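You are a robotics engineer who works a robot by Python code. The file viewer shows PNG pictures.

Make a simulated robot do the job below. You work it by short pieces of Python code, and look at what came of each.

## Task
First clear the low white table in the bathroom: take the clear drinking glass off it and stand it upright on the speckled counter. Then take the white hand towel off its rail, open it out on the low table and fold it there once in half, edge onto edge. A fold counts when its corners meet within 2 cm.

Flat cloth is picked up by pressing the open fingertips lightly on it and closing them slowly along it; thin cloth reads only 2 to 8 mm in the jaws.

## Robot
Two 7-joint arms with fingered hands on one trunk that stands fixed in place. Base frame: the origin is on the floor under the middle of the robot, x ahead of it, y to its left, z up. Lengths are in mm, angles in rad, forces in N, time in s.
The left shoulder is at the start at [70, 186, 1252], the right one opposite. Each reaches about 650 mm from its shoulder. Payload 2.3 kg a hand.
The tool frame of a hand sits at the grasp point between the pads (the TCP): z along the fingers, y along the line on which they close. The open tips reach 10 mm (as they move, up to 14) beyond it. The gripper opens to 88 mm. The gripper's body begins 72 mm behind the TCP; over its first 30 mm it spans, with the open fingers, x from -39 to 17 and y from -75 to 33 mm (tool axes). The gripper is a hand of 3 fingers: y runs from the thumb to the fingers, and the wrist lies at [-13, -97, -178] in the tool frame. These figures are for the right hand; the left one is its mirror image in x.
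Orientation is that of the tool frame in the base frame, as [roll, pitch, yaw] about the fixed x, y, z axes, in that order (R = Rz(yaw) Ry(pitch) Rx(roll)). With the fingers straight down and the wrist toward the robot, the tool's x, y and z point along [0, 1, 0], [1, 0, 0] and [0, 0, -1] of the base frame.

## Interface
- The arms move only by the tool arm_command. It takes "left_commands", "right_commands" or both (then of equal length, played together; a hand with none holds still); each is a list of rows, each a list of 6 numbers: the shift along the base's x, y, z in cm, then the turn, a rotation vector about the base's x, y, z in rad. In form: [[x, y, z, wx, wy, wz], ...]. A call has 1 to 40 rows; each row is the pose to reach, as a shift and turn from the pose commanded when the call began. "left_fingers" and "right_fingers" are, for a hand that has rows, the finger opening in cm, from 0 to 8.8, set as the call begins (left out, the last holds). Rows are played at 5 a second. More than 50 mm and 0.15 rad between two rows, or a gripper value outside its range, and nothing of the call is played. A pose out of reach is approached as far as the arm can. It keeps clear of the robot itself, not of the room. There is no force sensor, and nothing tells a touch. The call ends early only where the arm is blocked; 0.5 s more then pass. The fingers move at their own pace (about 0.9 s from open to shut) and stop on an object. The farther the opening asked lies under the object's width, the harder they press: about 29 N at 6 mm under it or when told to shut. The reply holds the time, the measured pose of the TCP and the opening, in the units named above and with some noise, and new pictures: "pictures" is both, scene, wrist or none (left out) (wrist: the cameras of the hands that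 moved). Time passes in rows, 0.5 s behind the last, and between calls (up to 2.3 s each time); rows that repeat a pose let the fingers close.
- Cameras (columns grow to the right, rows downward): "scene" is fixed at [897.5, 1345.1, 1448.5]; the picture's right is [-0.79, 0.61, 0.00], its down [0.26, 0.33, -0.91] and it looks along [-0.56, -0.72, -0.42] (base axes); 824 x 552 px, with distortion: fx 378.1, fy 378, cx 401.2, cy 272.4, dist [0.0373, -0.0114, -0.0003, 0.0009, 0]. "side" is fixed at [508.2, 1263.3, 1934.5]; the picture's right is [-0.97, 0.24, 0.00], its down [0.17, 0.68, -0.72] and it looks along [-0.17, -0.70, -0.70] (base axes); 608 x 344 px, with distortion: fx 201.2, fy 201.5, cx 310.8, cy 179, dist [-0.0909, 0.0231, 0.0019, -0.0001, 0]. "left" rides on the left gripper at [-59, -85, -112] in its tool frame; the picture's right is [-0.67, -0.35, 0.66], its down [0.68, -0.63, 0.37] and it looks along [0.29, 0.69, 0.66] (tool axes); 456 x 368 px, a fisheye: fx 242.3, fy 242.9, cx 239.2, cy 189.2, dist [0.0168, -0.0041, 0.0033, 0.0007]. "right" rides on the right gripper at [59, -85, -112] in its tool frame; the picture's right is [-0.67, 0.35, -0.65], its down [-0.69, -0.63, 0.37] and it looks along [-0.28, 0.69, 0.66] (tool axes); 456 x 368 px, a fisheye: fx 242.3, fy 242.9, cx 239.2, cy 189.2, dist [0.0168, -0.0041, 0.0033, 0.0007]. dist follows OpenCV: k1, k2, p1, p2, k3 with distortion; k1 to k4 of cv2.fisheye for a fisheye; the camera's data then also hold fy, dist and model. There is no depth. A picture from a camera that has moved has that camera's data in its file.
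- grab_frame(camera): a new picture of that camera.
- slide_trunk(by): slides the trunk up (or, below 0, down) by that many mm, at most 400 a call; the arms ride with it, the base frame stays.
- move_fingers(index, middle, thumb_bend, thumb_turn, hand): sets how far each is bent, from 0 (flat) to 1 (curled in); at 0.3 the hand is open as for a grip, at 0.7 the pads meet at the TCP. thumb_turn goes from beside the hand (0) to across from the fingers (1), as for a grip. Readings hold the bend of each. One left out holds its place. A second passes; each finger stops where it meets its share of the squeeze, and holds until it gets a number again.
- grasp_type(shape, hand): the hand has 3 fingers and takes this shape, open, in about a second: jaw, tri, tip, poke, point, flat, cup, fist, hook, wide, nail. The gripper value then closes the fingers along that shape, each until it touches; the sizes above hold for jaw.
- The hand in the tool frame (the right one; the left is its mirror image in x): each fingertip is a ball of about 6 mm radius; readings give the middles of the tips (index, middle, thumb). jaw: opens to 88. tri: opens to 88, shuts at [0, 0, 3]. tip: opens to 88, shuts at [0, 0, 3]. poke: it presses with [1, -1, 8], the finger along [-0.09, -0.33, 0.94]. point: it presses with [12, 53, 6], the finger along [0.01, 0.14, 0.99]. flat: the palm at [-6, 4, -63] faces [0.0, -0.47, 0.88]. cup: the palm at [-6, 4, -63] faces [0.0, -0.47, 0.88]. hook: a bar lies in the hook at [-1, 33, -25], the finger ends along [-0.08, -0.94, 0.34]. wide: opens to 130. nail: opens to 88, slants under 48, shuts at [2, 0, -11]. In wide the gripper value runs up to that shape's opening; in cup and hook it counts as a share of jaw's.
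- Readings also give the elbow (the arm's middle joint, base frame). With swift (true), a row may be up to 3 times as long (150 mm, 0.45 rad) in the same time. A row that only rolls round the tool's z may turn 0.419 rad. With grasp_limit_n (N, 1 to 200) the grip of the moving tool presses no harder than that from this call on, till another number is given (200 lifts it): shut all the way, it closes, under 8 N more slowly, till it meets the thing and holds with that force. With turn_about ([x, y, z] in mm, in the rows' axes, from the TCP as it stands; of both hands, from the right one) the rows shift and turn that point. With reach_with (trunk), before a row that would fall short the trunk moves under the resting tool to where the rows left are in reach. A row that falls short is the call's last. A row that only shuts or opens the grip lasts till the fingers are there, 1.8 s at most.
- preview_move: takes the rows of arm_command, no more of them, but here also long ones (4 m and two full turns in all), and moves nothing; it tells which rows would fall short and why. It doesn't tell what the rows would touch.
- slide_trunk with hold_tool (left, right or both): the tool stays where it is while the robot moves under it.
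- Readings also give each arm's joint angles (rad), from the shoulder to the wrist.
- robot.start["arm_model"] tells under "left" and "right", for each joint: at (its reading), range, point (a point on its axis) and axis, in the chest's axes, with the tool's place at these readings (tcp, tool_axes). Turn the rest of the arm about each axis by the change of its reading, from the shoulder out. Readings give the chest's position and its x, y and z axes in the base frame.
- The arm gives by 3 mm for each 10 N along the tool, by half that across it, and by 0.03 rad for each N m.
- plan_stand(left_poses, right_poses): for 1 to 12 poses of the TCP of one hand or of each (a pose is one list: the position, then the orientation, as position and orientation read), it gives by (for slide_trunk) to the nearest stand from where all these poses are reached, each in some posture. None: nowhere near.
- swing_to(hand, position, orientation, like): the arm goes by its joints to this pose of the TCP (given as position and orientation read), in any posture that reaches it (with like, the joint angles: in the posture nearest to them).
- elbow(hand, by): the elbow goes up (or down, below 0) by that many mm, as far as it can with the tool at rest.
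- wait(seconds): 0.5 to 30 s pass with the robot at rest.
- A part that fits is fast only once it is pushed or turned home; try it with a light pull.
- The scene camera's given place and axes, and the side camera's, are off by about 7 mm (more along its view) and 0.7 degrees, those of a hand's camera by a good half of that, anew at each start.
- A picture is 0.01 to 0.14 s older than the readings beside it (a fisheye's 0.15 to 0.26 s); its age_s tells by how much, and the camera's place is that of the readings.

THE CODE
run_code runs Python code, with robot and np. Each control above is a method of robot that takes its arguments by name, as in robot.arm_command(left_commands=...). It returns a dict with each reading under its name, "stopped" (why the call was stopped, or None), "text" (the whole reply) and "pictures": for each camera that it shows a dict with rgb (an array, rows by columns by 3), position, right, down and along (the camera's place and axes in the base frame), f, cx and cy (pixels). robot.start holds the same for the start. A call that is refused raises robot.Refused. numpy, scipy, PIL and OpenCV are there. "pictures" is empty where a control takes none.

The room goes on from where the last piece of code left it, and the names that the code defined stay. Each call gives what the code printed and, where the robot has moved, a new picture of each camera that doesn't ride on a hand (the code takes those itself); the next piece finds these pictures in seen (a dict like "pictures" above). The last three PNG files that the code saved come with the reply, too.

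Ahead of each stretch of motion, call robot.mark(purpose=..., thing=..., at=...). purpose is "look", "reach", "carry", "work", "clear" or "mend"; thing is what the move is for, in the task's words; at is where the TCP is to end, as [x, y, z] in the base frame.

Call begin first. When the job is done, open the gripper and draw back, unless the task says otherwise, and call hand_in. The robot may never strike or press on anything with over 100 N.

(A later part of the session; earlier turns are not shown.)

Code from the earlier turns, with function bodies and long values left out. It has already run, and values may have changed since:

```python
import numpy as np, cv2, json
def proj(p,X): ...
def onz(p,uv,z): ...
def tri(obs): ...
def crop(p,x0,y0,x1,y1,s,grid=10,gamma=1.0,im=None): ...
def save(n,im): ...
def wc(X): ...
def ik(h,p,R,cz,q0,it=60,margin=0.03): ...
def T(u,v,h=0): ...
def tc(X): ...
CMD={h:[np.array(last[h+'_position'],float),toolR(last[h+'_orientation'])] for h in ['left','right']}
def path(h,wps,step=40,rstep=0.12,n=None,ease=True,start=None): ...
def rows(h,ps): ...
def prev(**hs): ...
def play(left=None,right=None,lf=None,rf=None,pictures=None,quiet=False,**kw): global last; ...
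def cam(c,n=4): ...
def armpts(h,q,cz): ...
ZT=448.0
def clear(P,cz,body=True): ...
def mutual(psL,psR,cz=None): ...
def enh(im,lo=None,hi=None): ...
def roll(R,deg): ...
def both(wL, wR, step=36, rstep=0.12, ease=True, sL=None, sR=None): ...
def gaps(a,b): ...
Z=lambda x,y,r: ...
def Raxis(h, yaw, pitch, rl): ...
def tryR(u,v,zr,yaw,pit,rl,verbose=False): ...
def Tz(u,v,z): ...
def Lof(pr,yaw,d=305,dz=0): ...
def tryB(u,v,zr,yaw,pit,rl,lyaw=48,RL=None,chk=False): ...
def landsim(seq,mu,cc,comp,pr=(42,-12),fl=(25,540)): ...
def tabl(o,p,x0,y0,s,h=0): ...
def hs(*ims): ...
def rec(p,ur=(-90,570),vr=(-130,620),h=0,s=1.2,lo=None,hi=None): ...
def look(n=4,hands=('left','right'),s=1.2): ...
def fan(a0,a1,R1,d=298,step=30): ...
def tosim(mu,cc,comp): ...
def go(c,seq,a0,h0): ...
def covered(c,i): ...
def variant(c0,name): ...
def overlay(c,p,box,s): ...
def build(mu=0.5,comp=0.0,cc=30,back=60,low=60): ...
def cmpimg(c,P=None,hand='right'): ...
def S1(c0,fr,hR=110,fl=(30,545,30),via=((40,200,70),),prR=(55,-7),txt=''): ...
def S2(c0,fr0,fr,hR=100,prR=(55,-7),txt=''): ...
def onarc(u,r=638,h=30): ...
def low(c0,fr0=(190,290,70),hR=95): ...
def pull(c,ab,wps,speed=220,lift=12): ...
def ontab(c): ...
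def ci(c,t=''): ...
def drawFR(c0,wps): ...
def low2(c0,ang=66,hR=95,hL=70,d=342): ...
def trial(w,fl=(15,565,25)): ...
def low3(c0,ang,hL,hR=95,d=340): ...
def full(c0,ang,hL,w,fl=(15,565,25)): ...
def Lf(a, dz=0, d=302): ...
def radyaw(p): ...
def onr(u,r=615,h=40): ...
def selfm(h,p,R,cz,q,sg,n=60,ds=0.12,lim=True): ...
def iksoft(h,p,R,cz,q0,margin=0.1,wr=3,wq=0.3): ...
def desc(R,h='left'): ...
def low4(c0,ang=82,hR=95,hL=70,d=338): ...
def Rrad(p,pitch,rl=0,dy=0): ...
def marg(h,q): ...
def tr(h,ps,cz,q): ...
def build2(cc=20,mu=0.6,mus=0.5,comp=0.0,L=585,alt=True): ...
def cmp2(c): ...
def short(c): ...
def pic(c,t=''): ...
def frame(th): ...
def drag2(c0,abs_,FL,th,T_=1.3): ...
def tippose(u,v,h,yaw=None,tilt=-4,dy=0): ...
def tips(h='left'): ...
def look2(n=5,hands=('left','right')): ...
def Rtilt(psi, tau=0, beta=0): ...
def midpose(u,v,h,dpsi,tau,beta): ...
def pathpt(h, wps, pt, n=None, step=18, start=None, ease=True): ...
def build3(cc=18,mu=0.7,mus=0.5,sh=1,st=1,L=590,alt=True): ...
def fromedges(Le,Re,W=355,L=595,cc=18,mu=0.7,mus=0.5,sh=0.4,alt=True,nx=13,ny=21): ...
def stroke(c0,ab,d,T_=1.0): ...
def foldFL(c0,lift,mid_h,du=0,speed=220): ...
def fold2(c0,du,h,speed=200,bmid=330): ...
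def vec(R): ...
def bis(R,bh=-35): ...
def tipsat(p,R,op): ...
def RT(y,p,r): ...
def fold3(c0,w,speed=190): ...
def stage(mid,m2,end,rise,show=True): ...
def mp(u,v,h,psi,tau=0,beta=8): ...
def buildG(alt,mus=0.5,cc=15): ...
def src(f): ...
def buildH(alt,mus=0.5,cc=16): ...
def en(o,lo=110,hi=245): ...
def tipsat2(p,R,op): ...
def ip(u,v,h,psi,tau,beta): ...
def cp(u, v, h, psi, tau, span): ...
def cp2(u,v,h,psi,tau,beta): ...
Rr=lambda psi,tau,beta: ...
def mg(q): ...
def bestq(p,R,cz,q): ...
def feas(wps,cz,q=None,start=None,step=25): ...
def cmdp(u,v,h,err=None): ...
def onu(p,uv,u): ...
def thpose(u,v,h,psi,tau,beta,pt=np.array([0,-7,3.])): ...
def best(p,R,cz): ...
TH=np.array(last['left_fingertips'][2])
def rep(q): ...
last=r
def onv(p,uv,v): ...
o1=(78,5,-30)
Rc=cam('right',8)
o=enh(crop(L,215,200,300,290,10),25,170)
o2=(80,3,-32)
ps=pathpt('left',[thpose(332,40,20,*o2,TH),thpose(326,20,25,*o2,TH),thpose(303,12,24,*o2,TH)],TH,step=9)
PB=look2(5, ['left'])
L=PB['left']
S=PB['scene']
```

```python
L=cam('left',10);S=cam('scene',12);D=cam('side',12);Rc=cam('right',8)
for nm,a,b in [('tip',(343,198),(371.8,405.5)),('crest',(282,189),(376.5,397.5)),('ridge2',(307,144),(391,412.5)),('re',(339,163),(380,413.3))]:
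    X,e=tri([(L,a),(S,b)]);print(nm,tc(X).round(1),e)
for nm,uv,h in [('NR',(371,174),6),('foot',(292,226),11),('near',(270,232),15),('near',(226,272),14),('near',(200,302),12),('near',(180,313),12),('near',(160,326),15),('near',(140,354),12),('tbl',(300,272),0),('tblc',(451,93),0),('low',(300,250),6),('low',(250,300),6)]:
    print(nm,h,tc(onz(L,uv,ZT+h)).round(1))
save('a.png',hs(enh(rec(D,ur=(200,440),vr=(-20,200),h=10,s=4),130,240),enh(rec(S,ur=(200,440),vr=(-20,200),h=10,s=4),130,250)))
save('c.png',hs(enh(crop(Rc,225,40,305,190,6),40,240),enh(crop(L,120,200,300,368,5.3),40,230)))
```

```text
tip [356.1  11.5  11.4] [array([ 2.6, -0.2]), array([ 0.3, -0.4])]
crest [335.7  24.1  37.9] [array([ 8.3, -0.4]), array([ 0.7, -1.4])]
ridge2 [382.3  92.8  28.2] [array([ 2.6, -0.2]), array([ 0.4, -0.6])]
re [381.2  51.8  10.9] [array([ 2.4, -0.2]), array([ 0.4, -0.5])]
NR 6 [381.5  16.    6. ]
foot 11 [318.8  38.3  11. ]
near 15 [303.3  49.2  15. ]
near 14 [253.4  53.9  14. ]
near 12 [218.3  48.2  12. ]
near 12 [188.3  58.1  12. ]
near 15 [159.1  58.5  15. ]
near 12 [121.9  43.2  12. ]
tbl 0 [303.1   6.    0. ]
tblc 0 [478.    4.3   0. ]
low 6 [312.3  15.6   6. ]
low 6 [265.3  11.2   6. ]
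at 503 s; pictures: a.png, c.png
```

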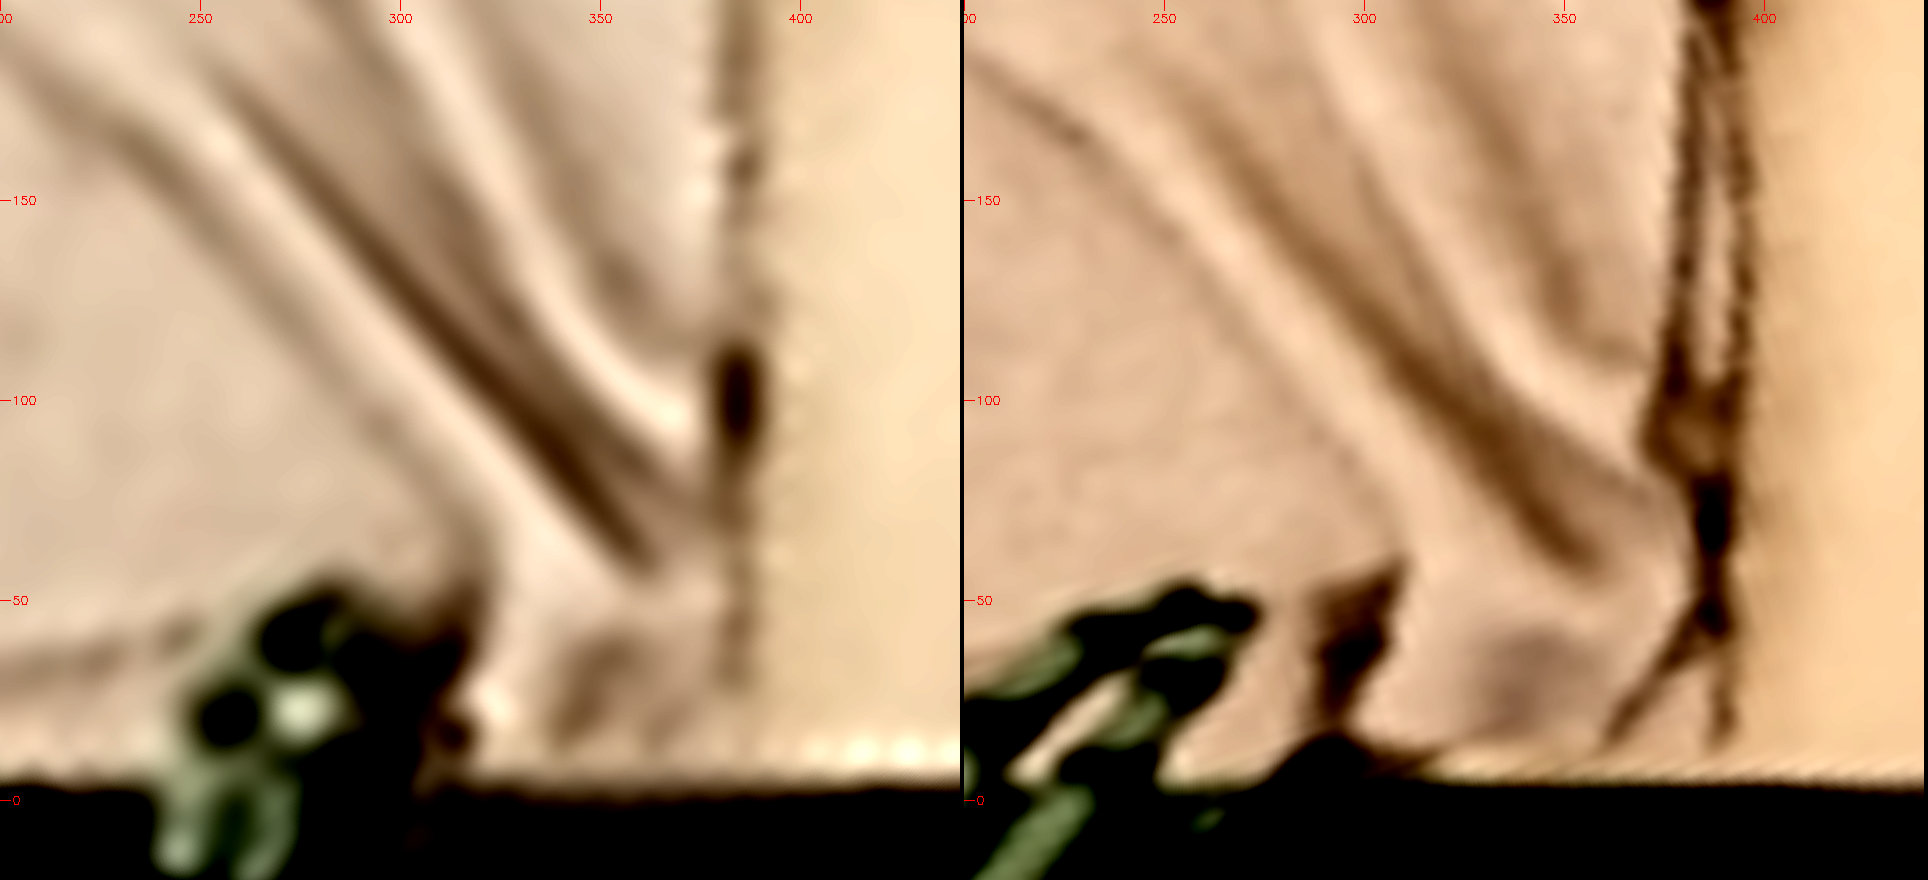

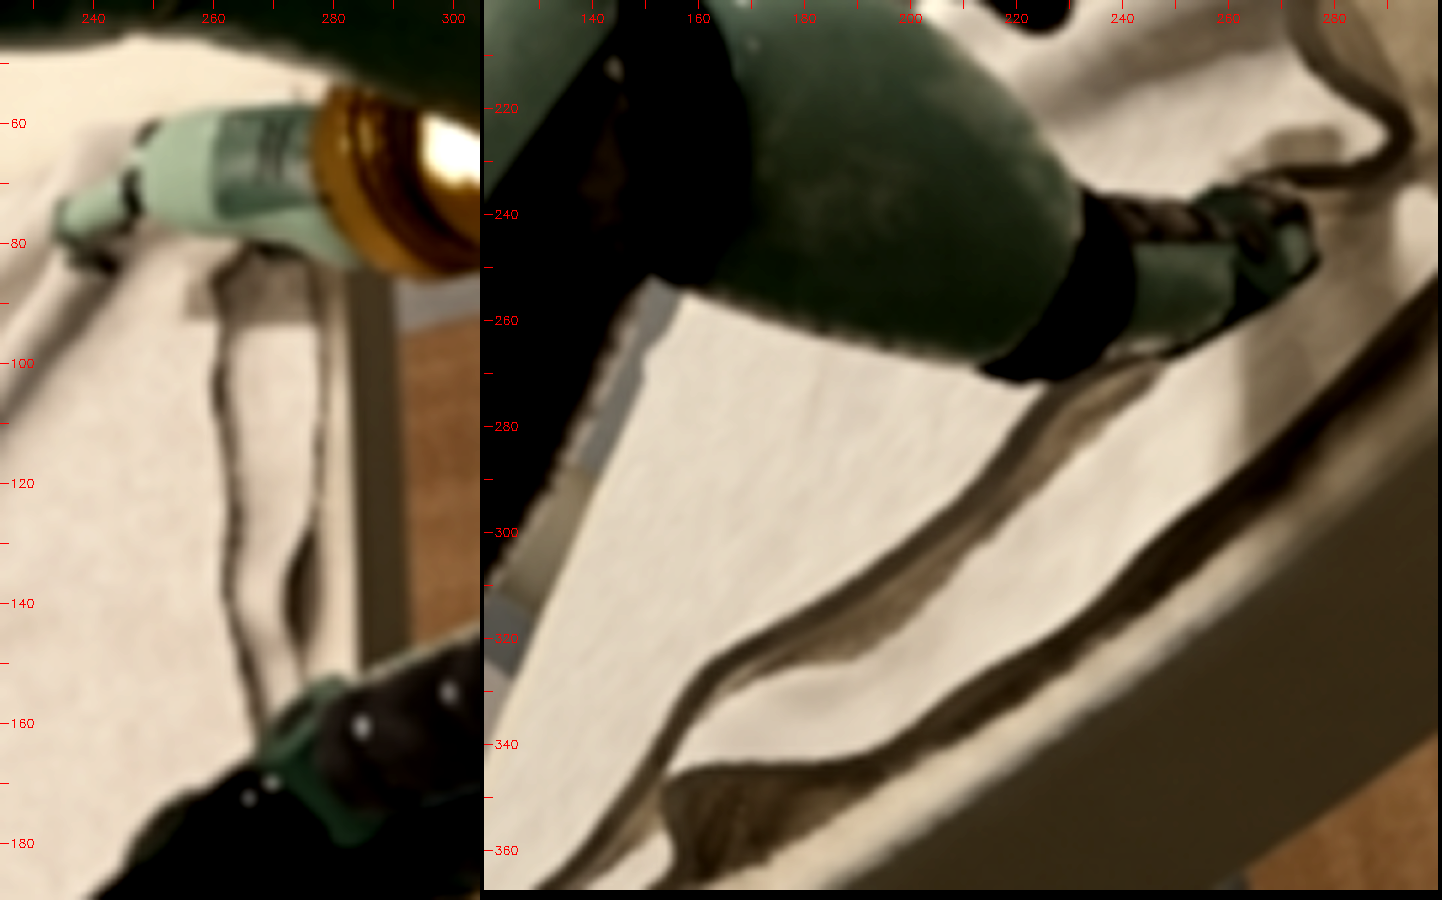

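```python
TH=np.array(last['left_fingertips'][2]); cz=last['chest position'][2]
def sim(ps,every=3,cz_=None):
    q=np.array(last['left_joint angles'])
    for i,(p,R) in enumerate(ps):
        q,e,a=ik('left',p,R,cz,q)
        if i%every==every-1 or i==len(ps)-1: print('  ',q.round(2).tolist(),round(e),rep(q))
    return q
for ori in [(70,0,-18),(80,0,-22),(90,0,-24),(80,12,-22),(65,12,-18)]:
    print(ori)
    ps=pathpt('left',[thpose(190,-4,34,80,2,-26,TH),thpose(82,-4,28,*ori,TH),thpose(78,30,12,*ori,TH),thpose(52,26,22,*ori,TH)],TH,step=22)
    r=robot.preview_move(left_commands=rows('left',ps)); print('   ',r['text'].split('\n')[0][:160]); sim(ps,5)
```

```text
(70, 0, -18)
    every row is in reach
   [1.58, 0.6, 0.35, 1.85, 1.37, 1.52, 0.23] 0 ([208.0, -3.0, 34.0], 'elb', [264.0, 308.0, 799.0], 'env', 60, 'mut', 63)
   [1.43, 0.51, 0.38, 2.28, 1.21, 1.55, 0.74] 0 ([101.0, -10.0, 30.0], 'elb', [269.0, 290.0, 768.0], 'env', 70, 'mut', 5)
   [1.2, 0.5, 0.31, 2.38, 1.0, 1.6, 1.01] 0 ([52.0, 26.0, 22.0], 'elb', [253.0, 289.0, 724.0], 'env', 33, 'mut', 4)
(80, 0, -22)
    every row is in reach
   [1.58, 0.6, 0.35, 1.85, 1.37, 1.52, 0.23] 0 ([208.0, -3.0, 34.0], 'elb', [264.0, 308.0, 799.0], 'env', 60, 'mut', 64)
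   [1.43, 0.52, 0.43, 2.19, 1.37, 1.54, 0.7] 0 ([101.0, -10.0, 30.0], 'elb', [269.0, 291.0, 770.0], 'env', 78, 'mut', 15)
   [1.25, 0.52, 0.38, 2.29, 1.2, 1.52, 0.95] 0 ([52.0, 26.0, 22.0], 'elb', [256.0, 293.0, 735.0], 'env', 46, 'mut', 7)
(90, 0, -24)
    every row is in reach
   [1.58, 0.6, 0.35, 1.85, 1.37, 1.52, 0.23] 0 ([208.0, -3.0, 34.0], 'elb', [264.0, 308.0, 799.0], 'env', 60, 'mut', 64)
   [1.45, 0.55, 0.47, 2.11, 1.48, 1.52, 0.65] 0 ([101.0, -10.0, 30.0], 'elb', [267.0, 297.0, 773.0], 'env', 68, 'mut', 25)
   [1.31, 0.58, 0.41, 2.22, 1.35, 1.45, 0.87] 0 ([52.0, 26.0, 22.0], 'elb', [254.0, 304.0, 747.0], 'env', 62, 'mut', 14)
(80, 12, -22)
    every row is in reach
   [1.58, 0.6, 0.35, 1.85, 1.37, 1.52, 0.23] 0 ([208.0, -3.0, 34.0], 'elb', [264.0, 308.0, 799.0], 'env', 60, 'mut', 64)
   [1.35, 0.45, 0.42, 2.23, 1.27, 1.6, 0.94] 0 ([101.0, -10.0, 30.0], 'elb', [271.0, 277.0, 751.0], 'env', 57, 'mut', 7)
   [1.1, 0.41, 0.37, 2.29, 1.12, 1.64, 1.26] 0 ([52.0, 26.0, 22.0], 'elb', [251.0, 269.0, 703.0], 'env', 16, 'mut', 16)
(65, 12, -18)
    every row is in reach
   [1.58, 0.6, 0.35, 1.83, 1.37, 1.52, 0.22] 0 ([210.0, -2.0, 34.0], 'elb', [264.0, 308.0, 798.0], 'env', 60, 'mut', 65)
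   [1.4, 0.48, 0.35, 2.28, 1.14, 1.61, 0.85] 0 ([120.0, -12.0, 32.0], 'elb', [271.0, 284.0, 763.0], 'env', 66, 'mut', 4)
   [1.05, 0.4, 0.2, 2.31, 0.83, 1.73, 1.25] 0 ([72.0, 32.0, 13.0], 'elb', [243.0, 272.0, 693.0], 'env', 28, 'mut', 28)
   [0.98, 0.37, 0.26, 2.36, 0.88, 1.82, 1.33] 0 ([52.0, 26.0, 22.0], 'elb', [237.0, 263.0, 680.0], 'env', 8, 'mut', 30)
at 503 s; pictures: scene, side
```

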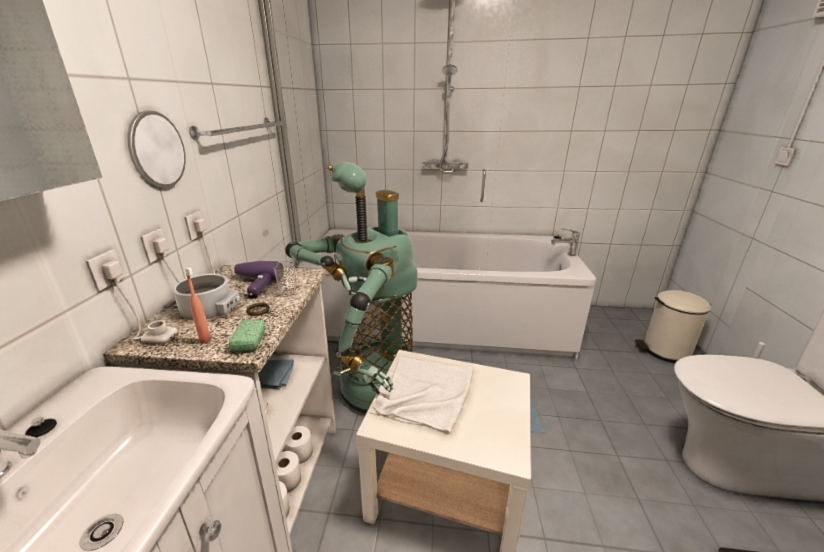

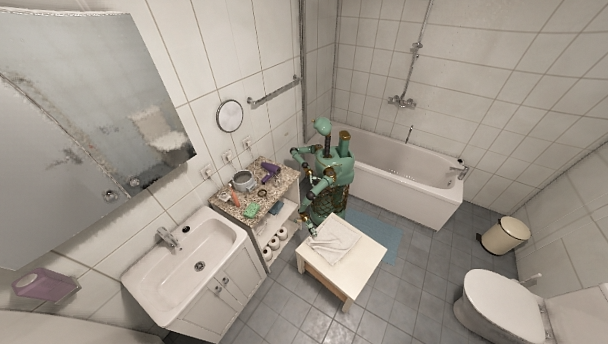

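```python
pr0,Rr0=CMD['right']; print(pr0.round(0))
qr0=np.array(last['right_joint angles'])
oF=(85,0,-23)
psL=pathpt('left',[thpose(190,-4,34,82,2,-27,TH),thpose(82,-4,28,*oF,TH),thpose(78,30,12,*oF,TH),thpose(52,26,22,*oF,TH)],TH,step=22)
for d in ([20,-60,40],[30,-80,60],[40,-60,90],[20,-100,30]):
    psR=path('right',[(pr0+d,Rr0)],n=8); psR+= [psR[-1]]*(len(psL)-8)
    q=qr0; mn=1e9
    for p,R in psR:
        q,e,a=ik('right',p,R,cz,q); X,r_,_,_=armpts('right',q,cz); c=clear(X,cz)-r_; mn=min(mn,c.min())
    print(d,q.round(2).tolist(),round(e),'elb',X[-2].round(0),'clear',c.round(0).tolist(),'mut',mutual(psL,psR))
    r=robot.preview_move(left_commands=rows('left',psL),right_commands=rows('right',psR)); print('   ',r['text'].split('\n')[0][:160])
```

```text
[155. 181. 750.]
[20, -60, 40] [1.67, 0.37, 1.75, 2.15, -1.14, -0.73, 1.91] 0 elb [ 290. -248.  844.] clear [91.0, 28.0, 63.0, 43.0, 60.0, 53.0, 92.0, 81.0, 138.0, 137.0] mut [92, 99, 96, 92, 89, 87, 85, 79, 72, 66, 65, 78, 86, 79, 75]
    every row is in reach
[30, -80, 60] [1.67, 0.45, 1.84, 2.14, -1.02, -0.83, 1.84] 0 elb [ 284. -266.  846.] clear [77.0, 27.0, 61.0, 40.0, 66.0, 62.0, 105.0, 94.0, 129.0, 148.0] mut [92, 99, 101, 100, 100, 103, 104, 102, 95, 91, 91, 105, 114, 107, 104]
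    every row is in reach
[40, -60, 90] [1.73, 0.34, 1.9, 1.98, -0.97, -0.9, 1.84] 0 elb [ 290. -241.  860.] clear [73.0, 45.0, 79.0, 23.0, 45.0, 57.0, 106.0, 107.0, 143.0, 144.0] mut [89, 92, 95, 95, 96, 100, 103, 103, 99, 97, 99, 112, 119, 117, 114]
    every row is in reach
[20, -100, 30] [1.62, 0.56, 1.77, 2.28, -1.08, -0.76, 1.82] 0 elb [ 276. -289.  832.] clear [75.0, 10.0, 43.0, 59.0, 54.0, 54.0, 101.0, 83.0, 119.0, 152.0] mut [94, 107, 106, 106, 109, 112, 114, 110, 102, 95, 94, 106, 114, 107, 103]
    every row is in reach
at 503 s; pictures: scene, side
```

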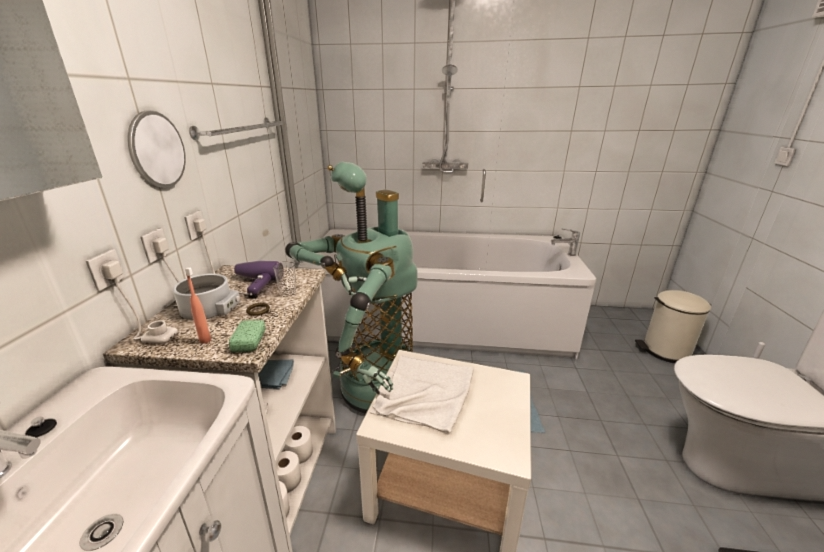

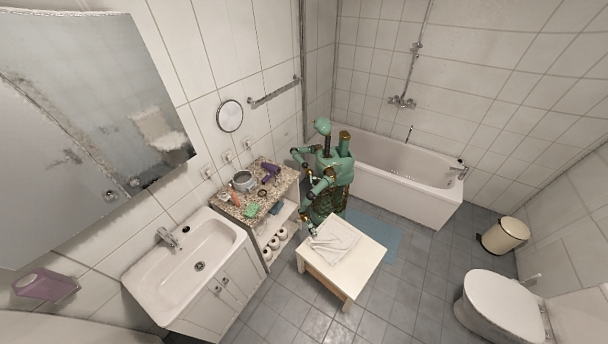

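```python
psL=pathpt('left',[thpose(190,-2,33,82,2,-27,TH),thpose(80,-6,28,*oF,TH)],TH,step=26)
psR=path('right',[(pr0+[22,-62,48],Rr0)],n=7); psR+=[psR[-1]]*(len(psL)-7)
r=prev(left=psL,right=psR)
robot.mark(purpose='reach',thing='white hand towel, left corner of the top layer',at=T(78,30,12).round().tolist())
r=play(left=psL,right=psR)
PB=look2(6, ['left','right'])
print([tc(x).round(1) for x in tips()],last['left_fingertips'],rep(np.array(last['left_joint angles'])))
L=PB['left'];S=PB['scene']
save('c.png',hs(enh(crop(L,190,170,350,330,6),40,230)))
```

```text
every row is in reach
left fingertips at the last pose, as now bent (base frame): [[105.0, 353.0, 497.0], [92.0, 347.0, 498.0], [130.0, 309.0, 476.0]]
right fingertips at the last pose, as now bent (base frame): [[191.0, 139.0, 781.0], [186.0, 130.0, 770.0], [161.0, 108.0, 818.0]]
left p [122.  313.6 481.5] err [ 0.   1.1 -0.4] rot err 0.003 w 40.7 q [1.381, 0.541, 0.473, 2.194, 1.398, 1.52, 0.768] elbow [263.2, 297.1, 760.2]
right p [178.8 121.1 799. ] err [2.  1.9 1. ] rot err 0.008 w 45.6 q [1.679, 0.374, 1.775, 2.142, -1.11, -0.747, 1.902] elbow [289.1, -248.7, 848.9]
t 506.4 chest [2.5, 1.7, 820.2] stopped None
[array([85.5, 45. , 48.6]), array([71. , 47.2, 49.5]), array([80.7, -5.1, 27.6])] [[-5.5, 45.5, 2.9], [9.1, 46.8, 2.4], [-4.9, -9.0, 2.6]] ([80.0, -6.0, 27.0], 'elb', [265.0, 295.0, 761.0], 'env', 75, 'mut', 70)
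at 506 s; pictures: scene, side, a.png, b.png, c.png
```

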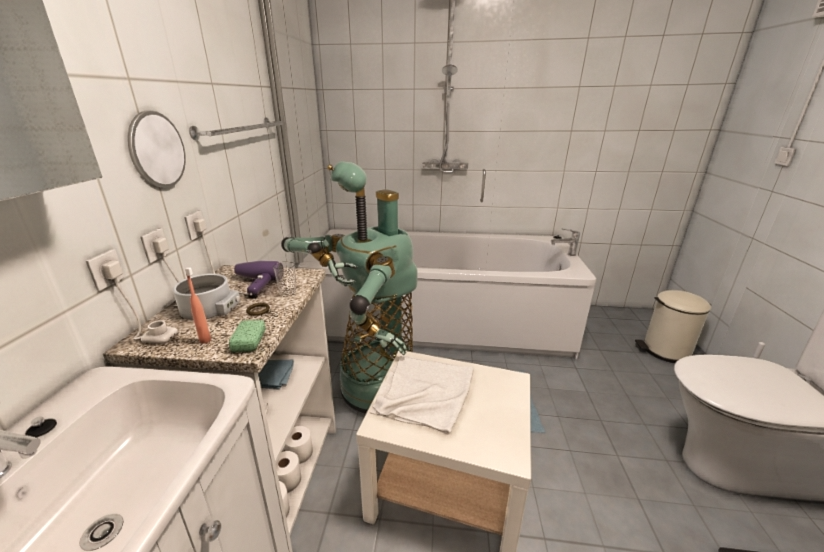

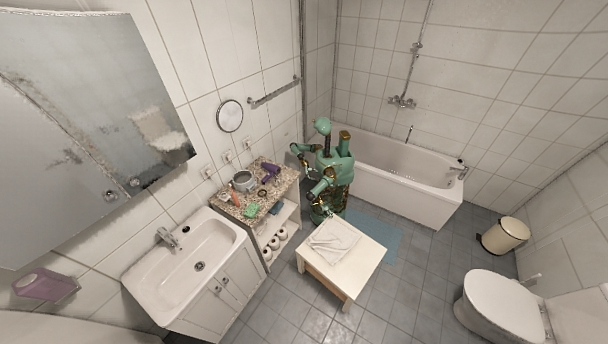

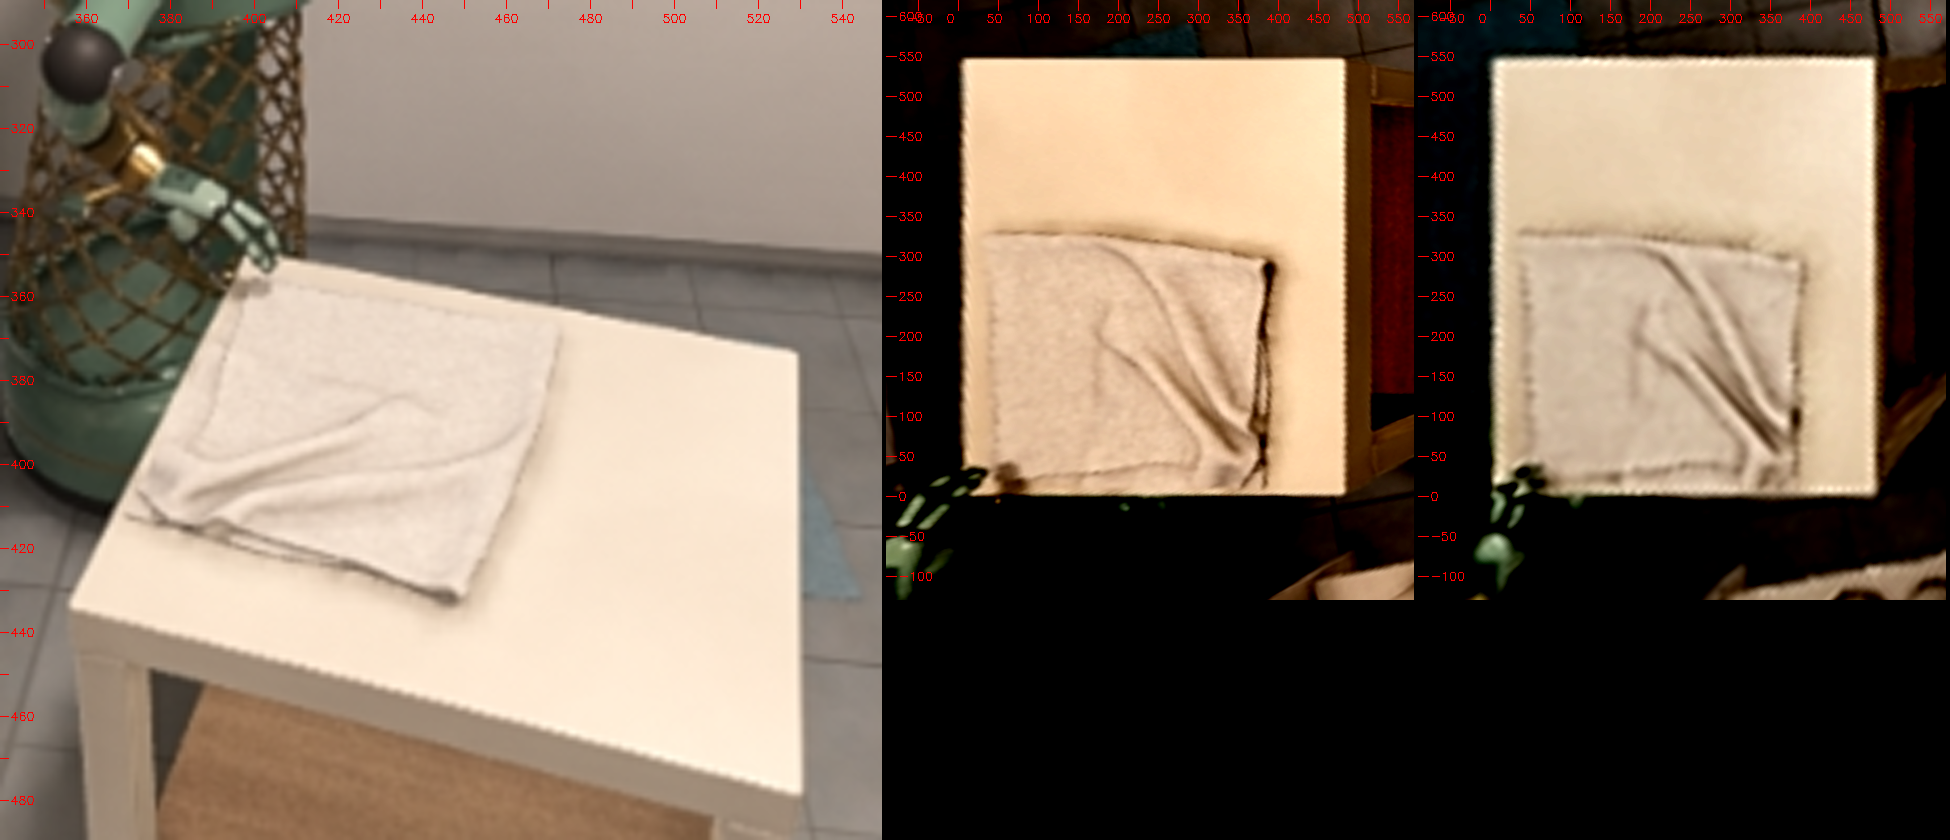

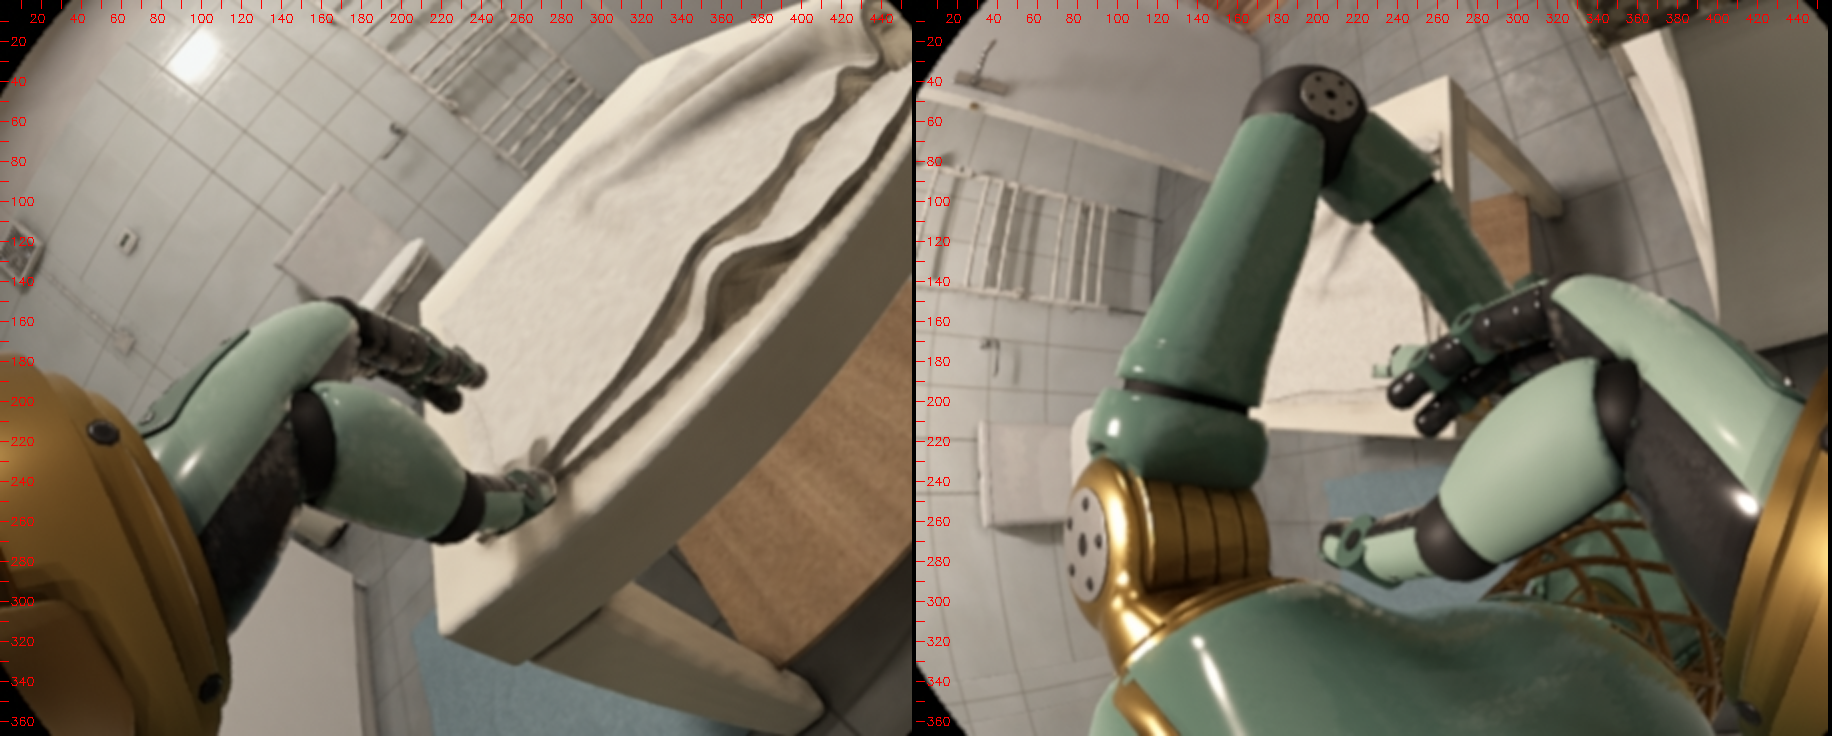

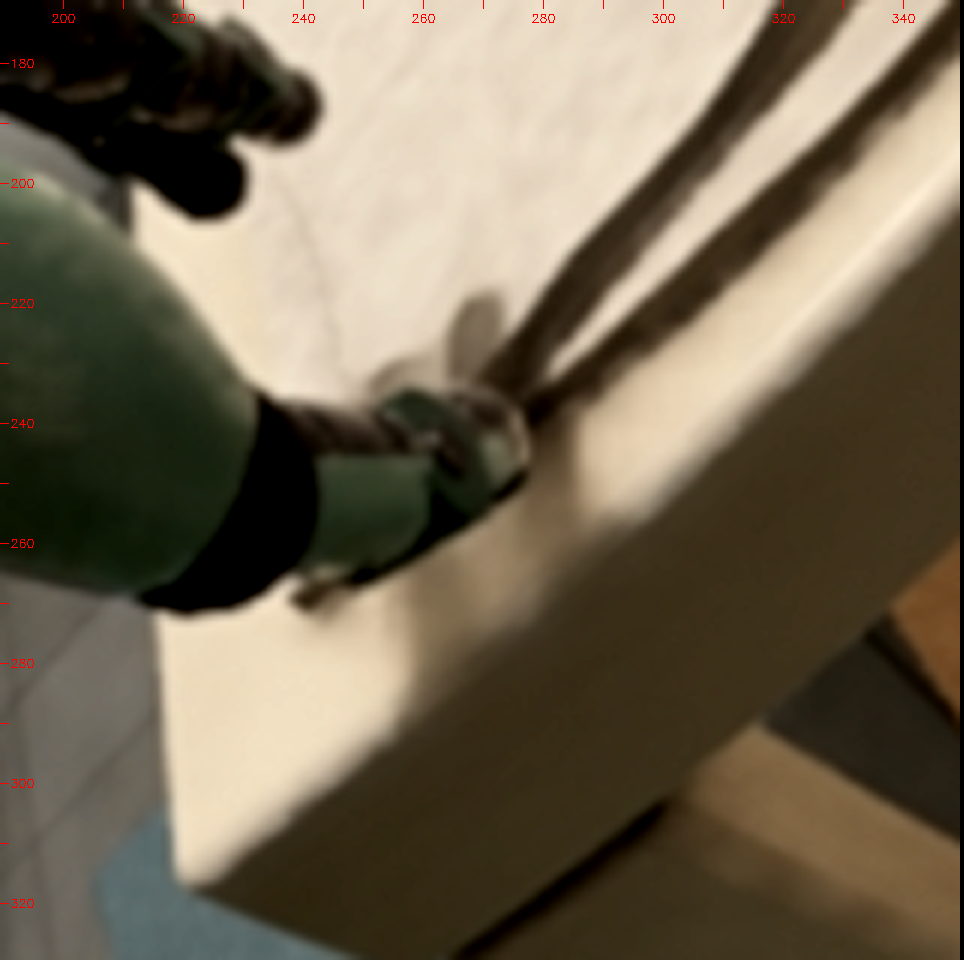

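```python
L=cam('left',12)
print('cam',tc(L['position']).round(0))
for nm,uv,h in [('NL',(238,268),6),('B',(219,318),0),('tbl',(290,259),0),('tbl',(255,292),0),('topleft',(236,198),11),('topleft',(243,215),11),('topleft',(246.5,230),11),('lowleft',(233,215),6),('topnear',(307,185),11),('topnear',(284,212),11),('topnear',(272,228),11),('lownear',(281,233),6),('lownear',(310,207),6),('FL?',(250,252),11),('FL?',(250,252),17)]:
    print(nm,h,tc(onz(L,uv,ZT+h)).round(1))
save('c.png',hs(enh(crop(L,215,170,305,290,8),170,225),enh(crop(L,215,170,305,290,8),20,170)))
```

```text
cam [ 123. -122.  111.]
NL 6 [33.1 31.9  6. ]
B 0 [-2.5  4.2  0. ]
tbl 0 [76.6  3.8  0. ]
tbl 0 [39.9  1.7  0. ]
topleft 11 [ 53.4 130.7  11. ]
topleft 11 [56.2 86.  11. ]
topleft 11 [55.3 59.3 11. ]
lowleft 6 [ 39.9 114.9   6. ]
topnear 11 [121.1  39.7  11. ]
topnear 11 [93.8 36.4 11. ]
topnear 11 [78.8 32.4 11. ]
lownear 6 [81.6 26.1  6. ]
lownear 6 [111.3  23.5   6. ]
FL? 11 [52.7 29.6 11. ]
FL? 17 [57.  20.5 17. ]
at 506 s; pictures: c.png
```

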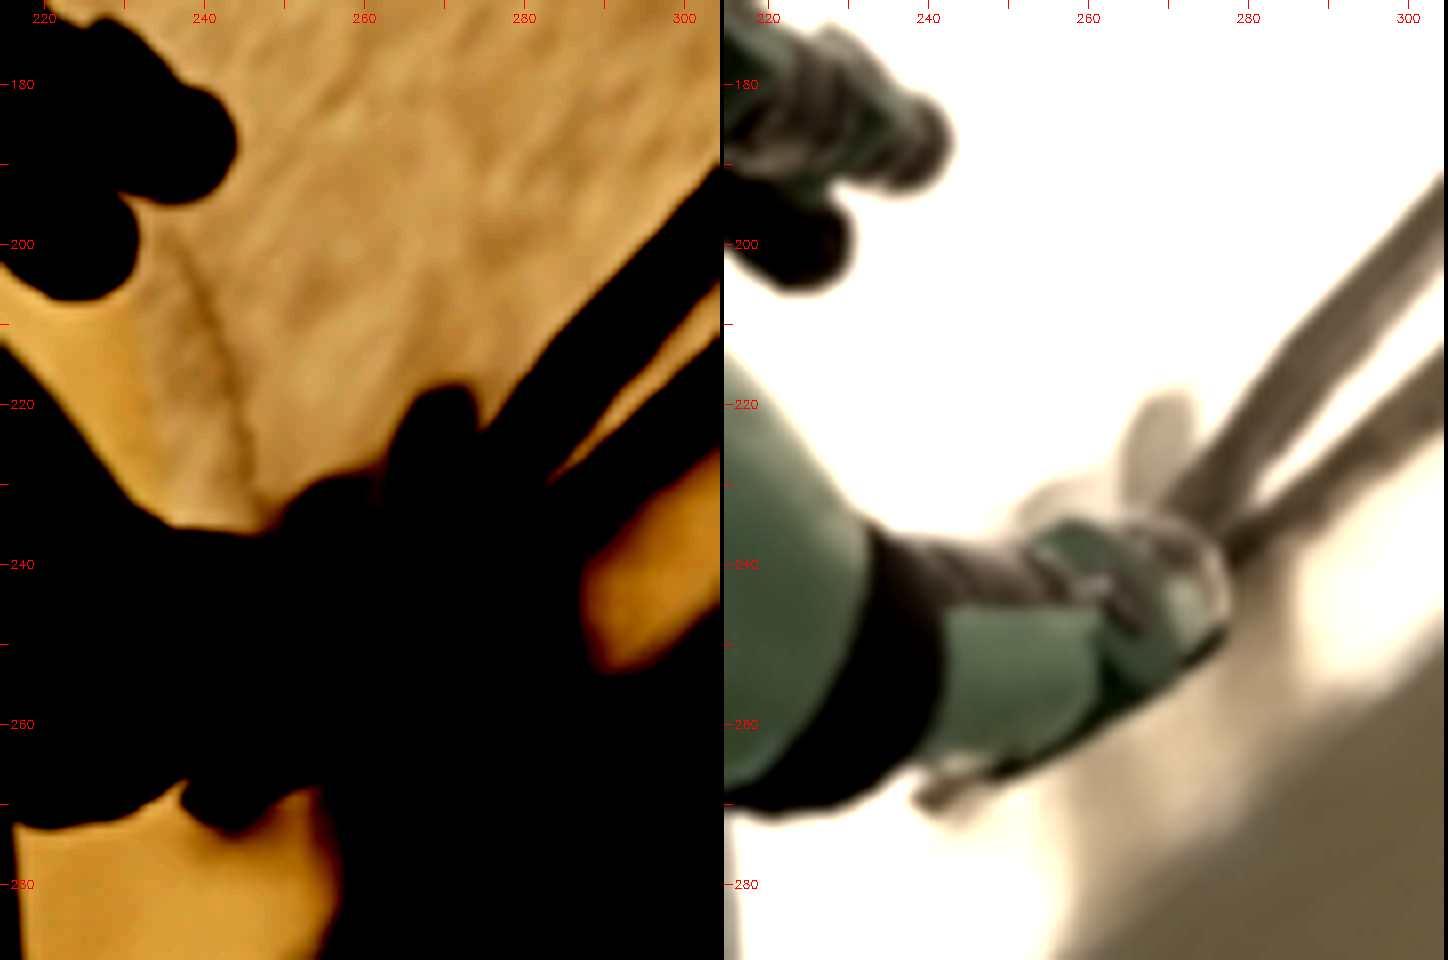

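```python
oF=(80,0,-22)
ps=pathpt('left',[thpose(40,-8,22,*oF,TH)],TH,step=14)
r=prev(left=ps); sim(ps,5)
L0=L
r=play(left=ps)
PB=look2(8, ['left'])
print([tc(x).round(1) for x in tips()],rep(np.array(last['left_joint angles'])))
L=PB['left'];S=PB['scene']
save('c.png',hs(enh(crop(L,225,150,345,270,8),30,230)))
```

```text
every row is in reach
left fingertips at the last pose, as now bent (base frame): [[77.0, 331.0, 490.0], [64.0, 326.0, 491.0], [98.0, 284.0, 470.0]]
   [1.22, 0.41, 0.5, 2.26, 1.35, 1.55, 0.97] 0 ([40.0, -8.0, 22.0], 'elb', [266.0, 266.0, 727.0], 'env', 26, 'mut', 64)
left p [ 92.6 289.9 475.4] err [ 2.   1.1 -0.4] rot err 0.003 w 40.7 q [1.222, 0.4, 0.501, 2.25, 1.349, 1.546, 0.977] elbow [265.8, 263.3, 728.4]
t 507.8 chest [2.4, 1.4, 820.2] stopped None
[array([51.7, 41.5, 41.8]), array([37.5, 45. , 42.8]), array([42.3, -8.3, 21.6])] ([40.0, -8.0, 21.0], 'elb', [266.0, 265.0, 726.0], 'env', 26, 'mut', 64)
at 508 s; pictures: scene, side, a.png, b.png, c.png
```

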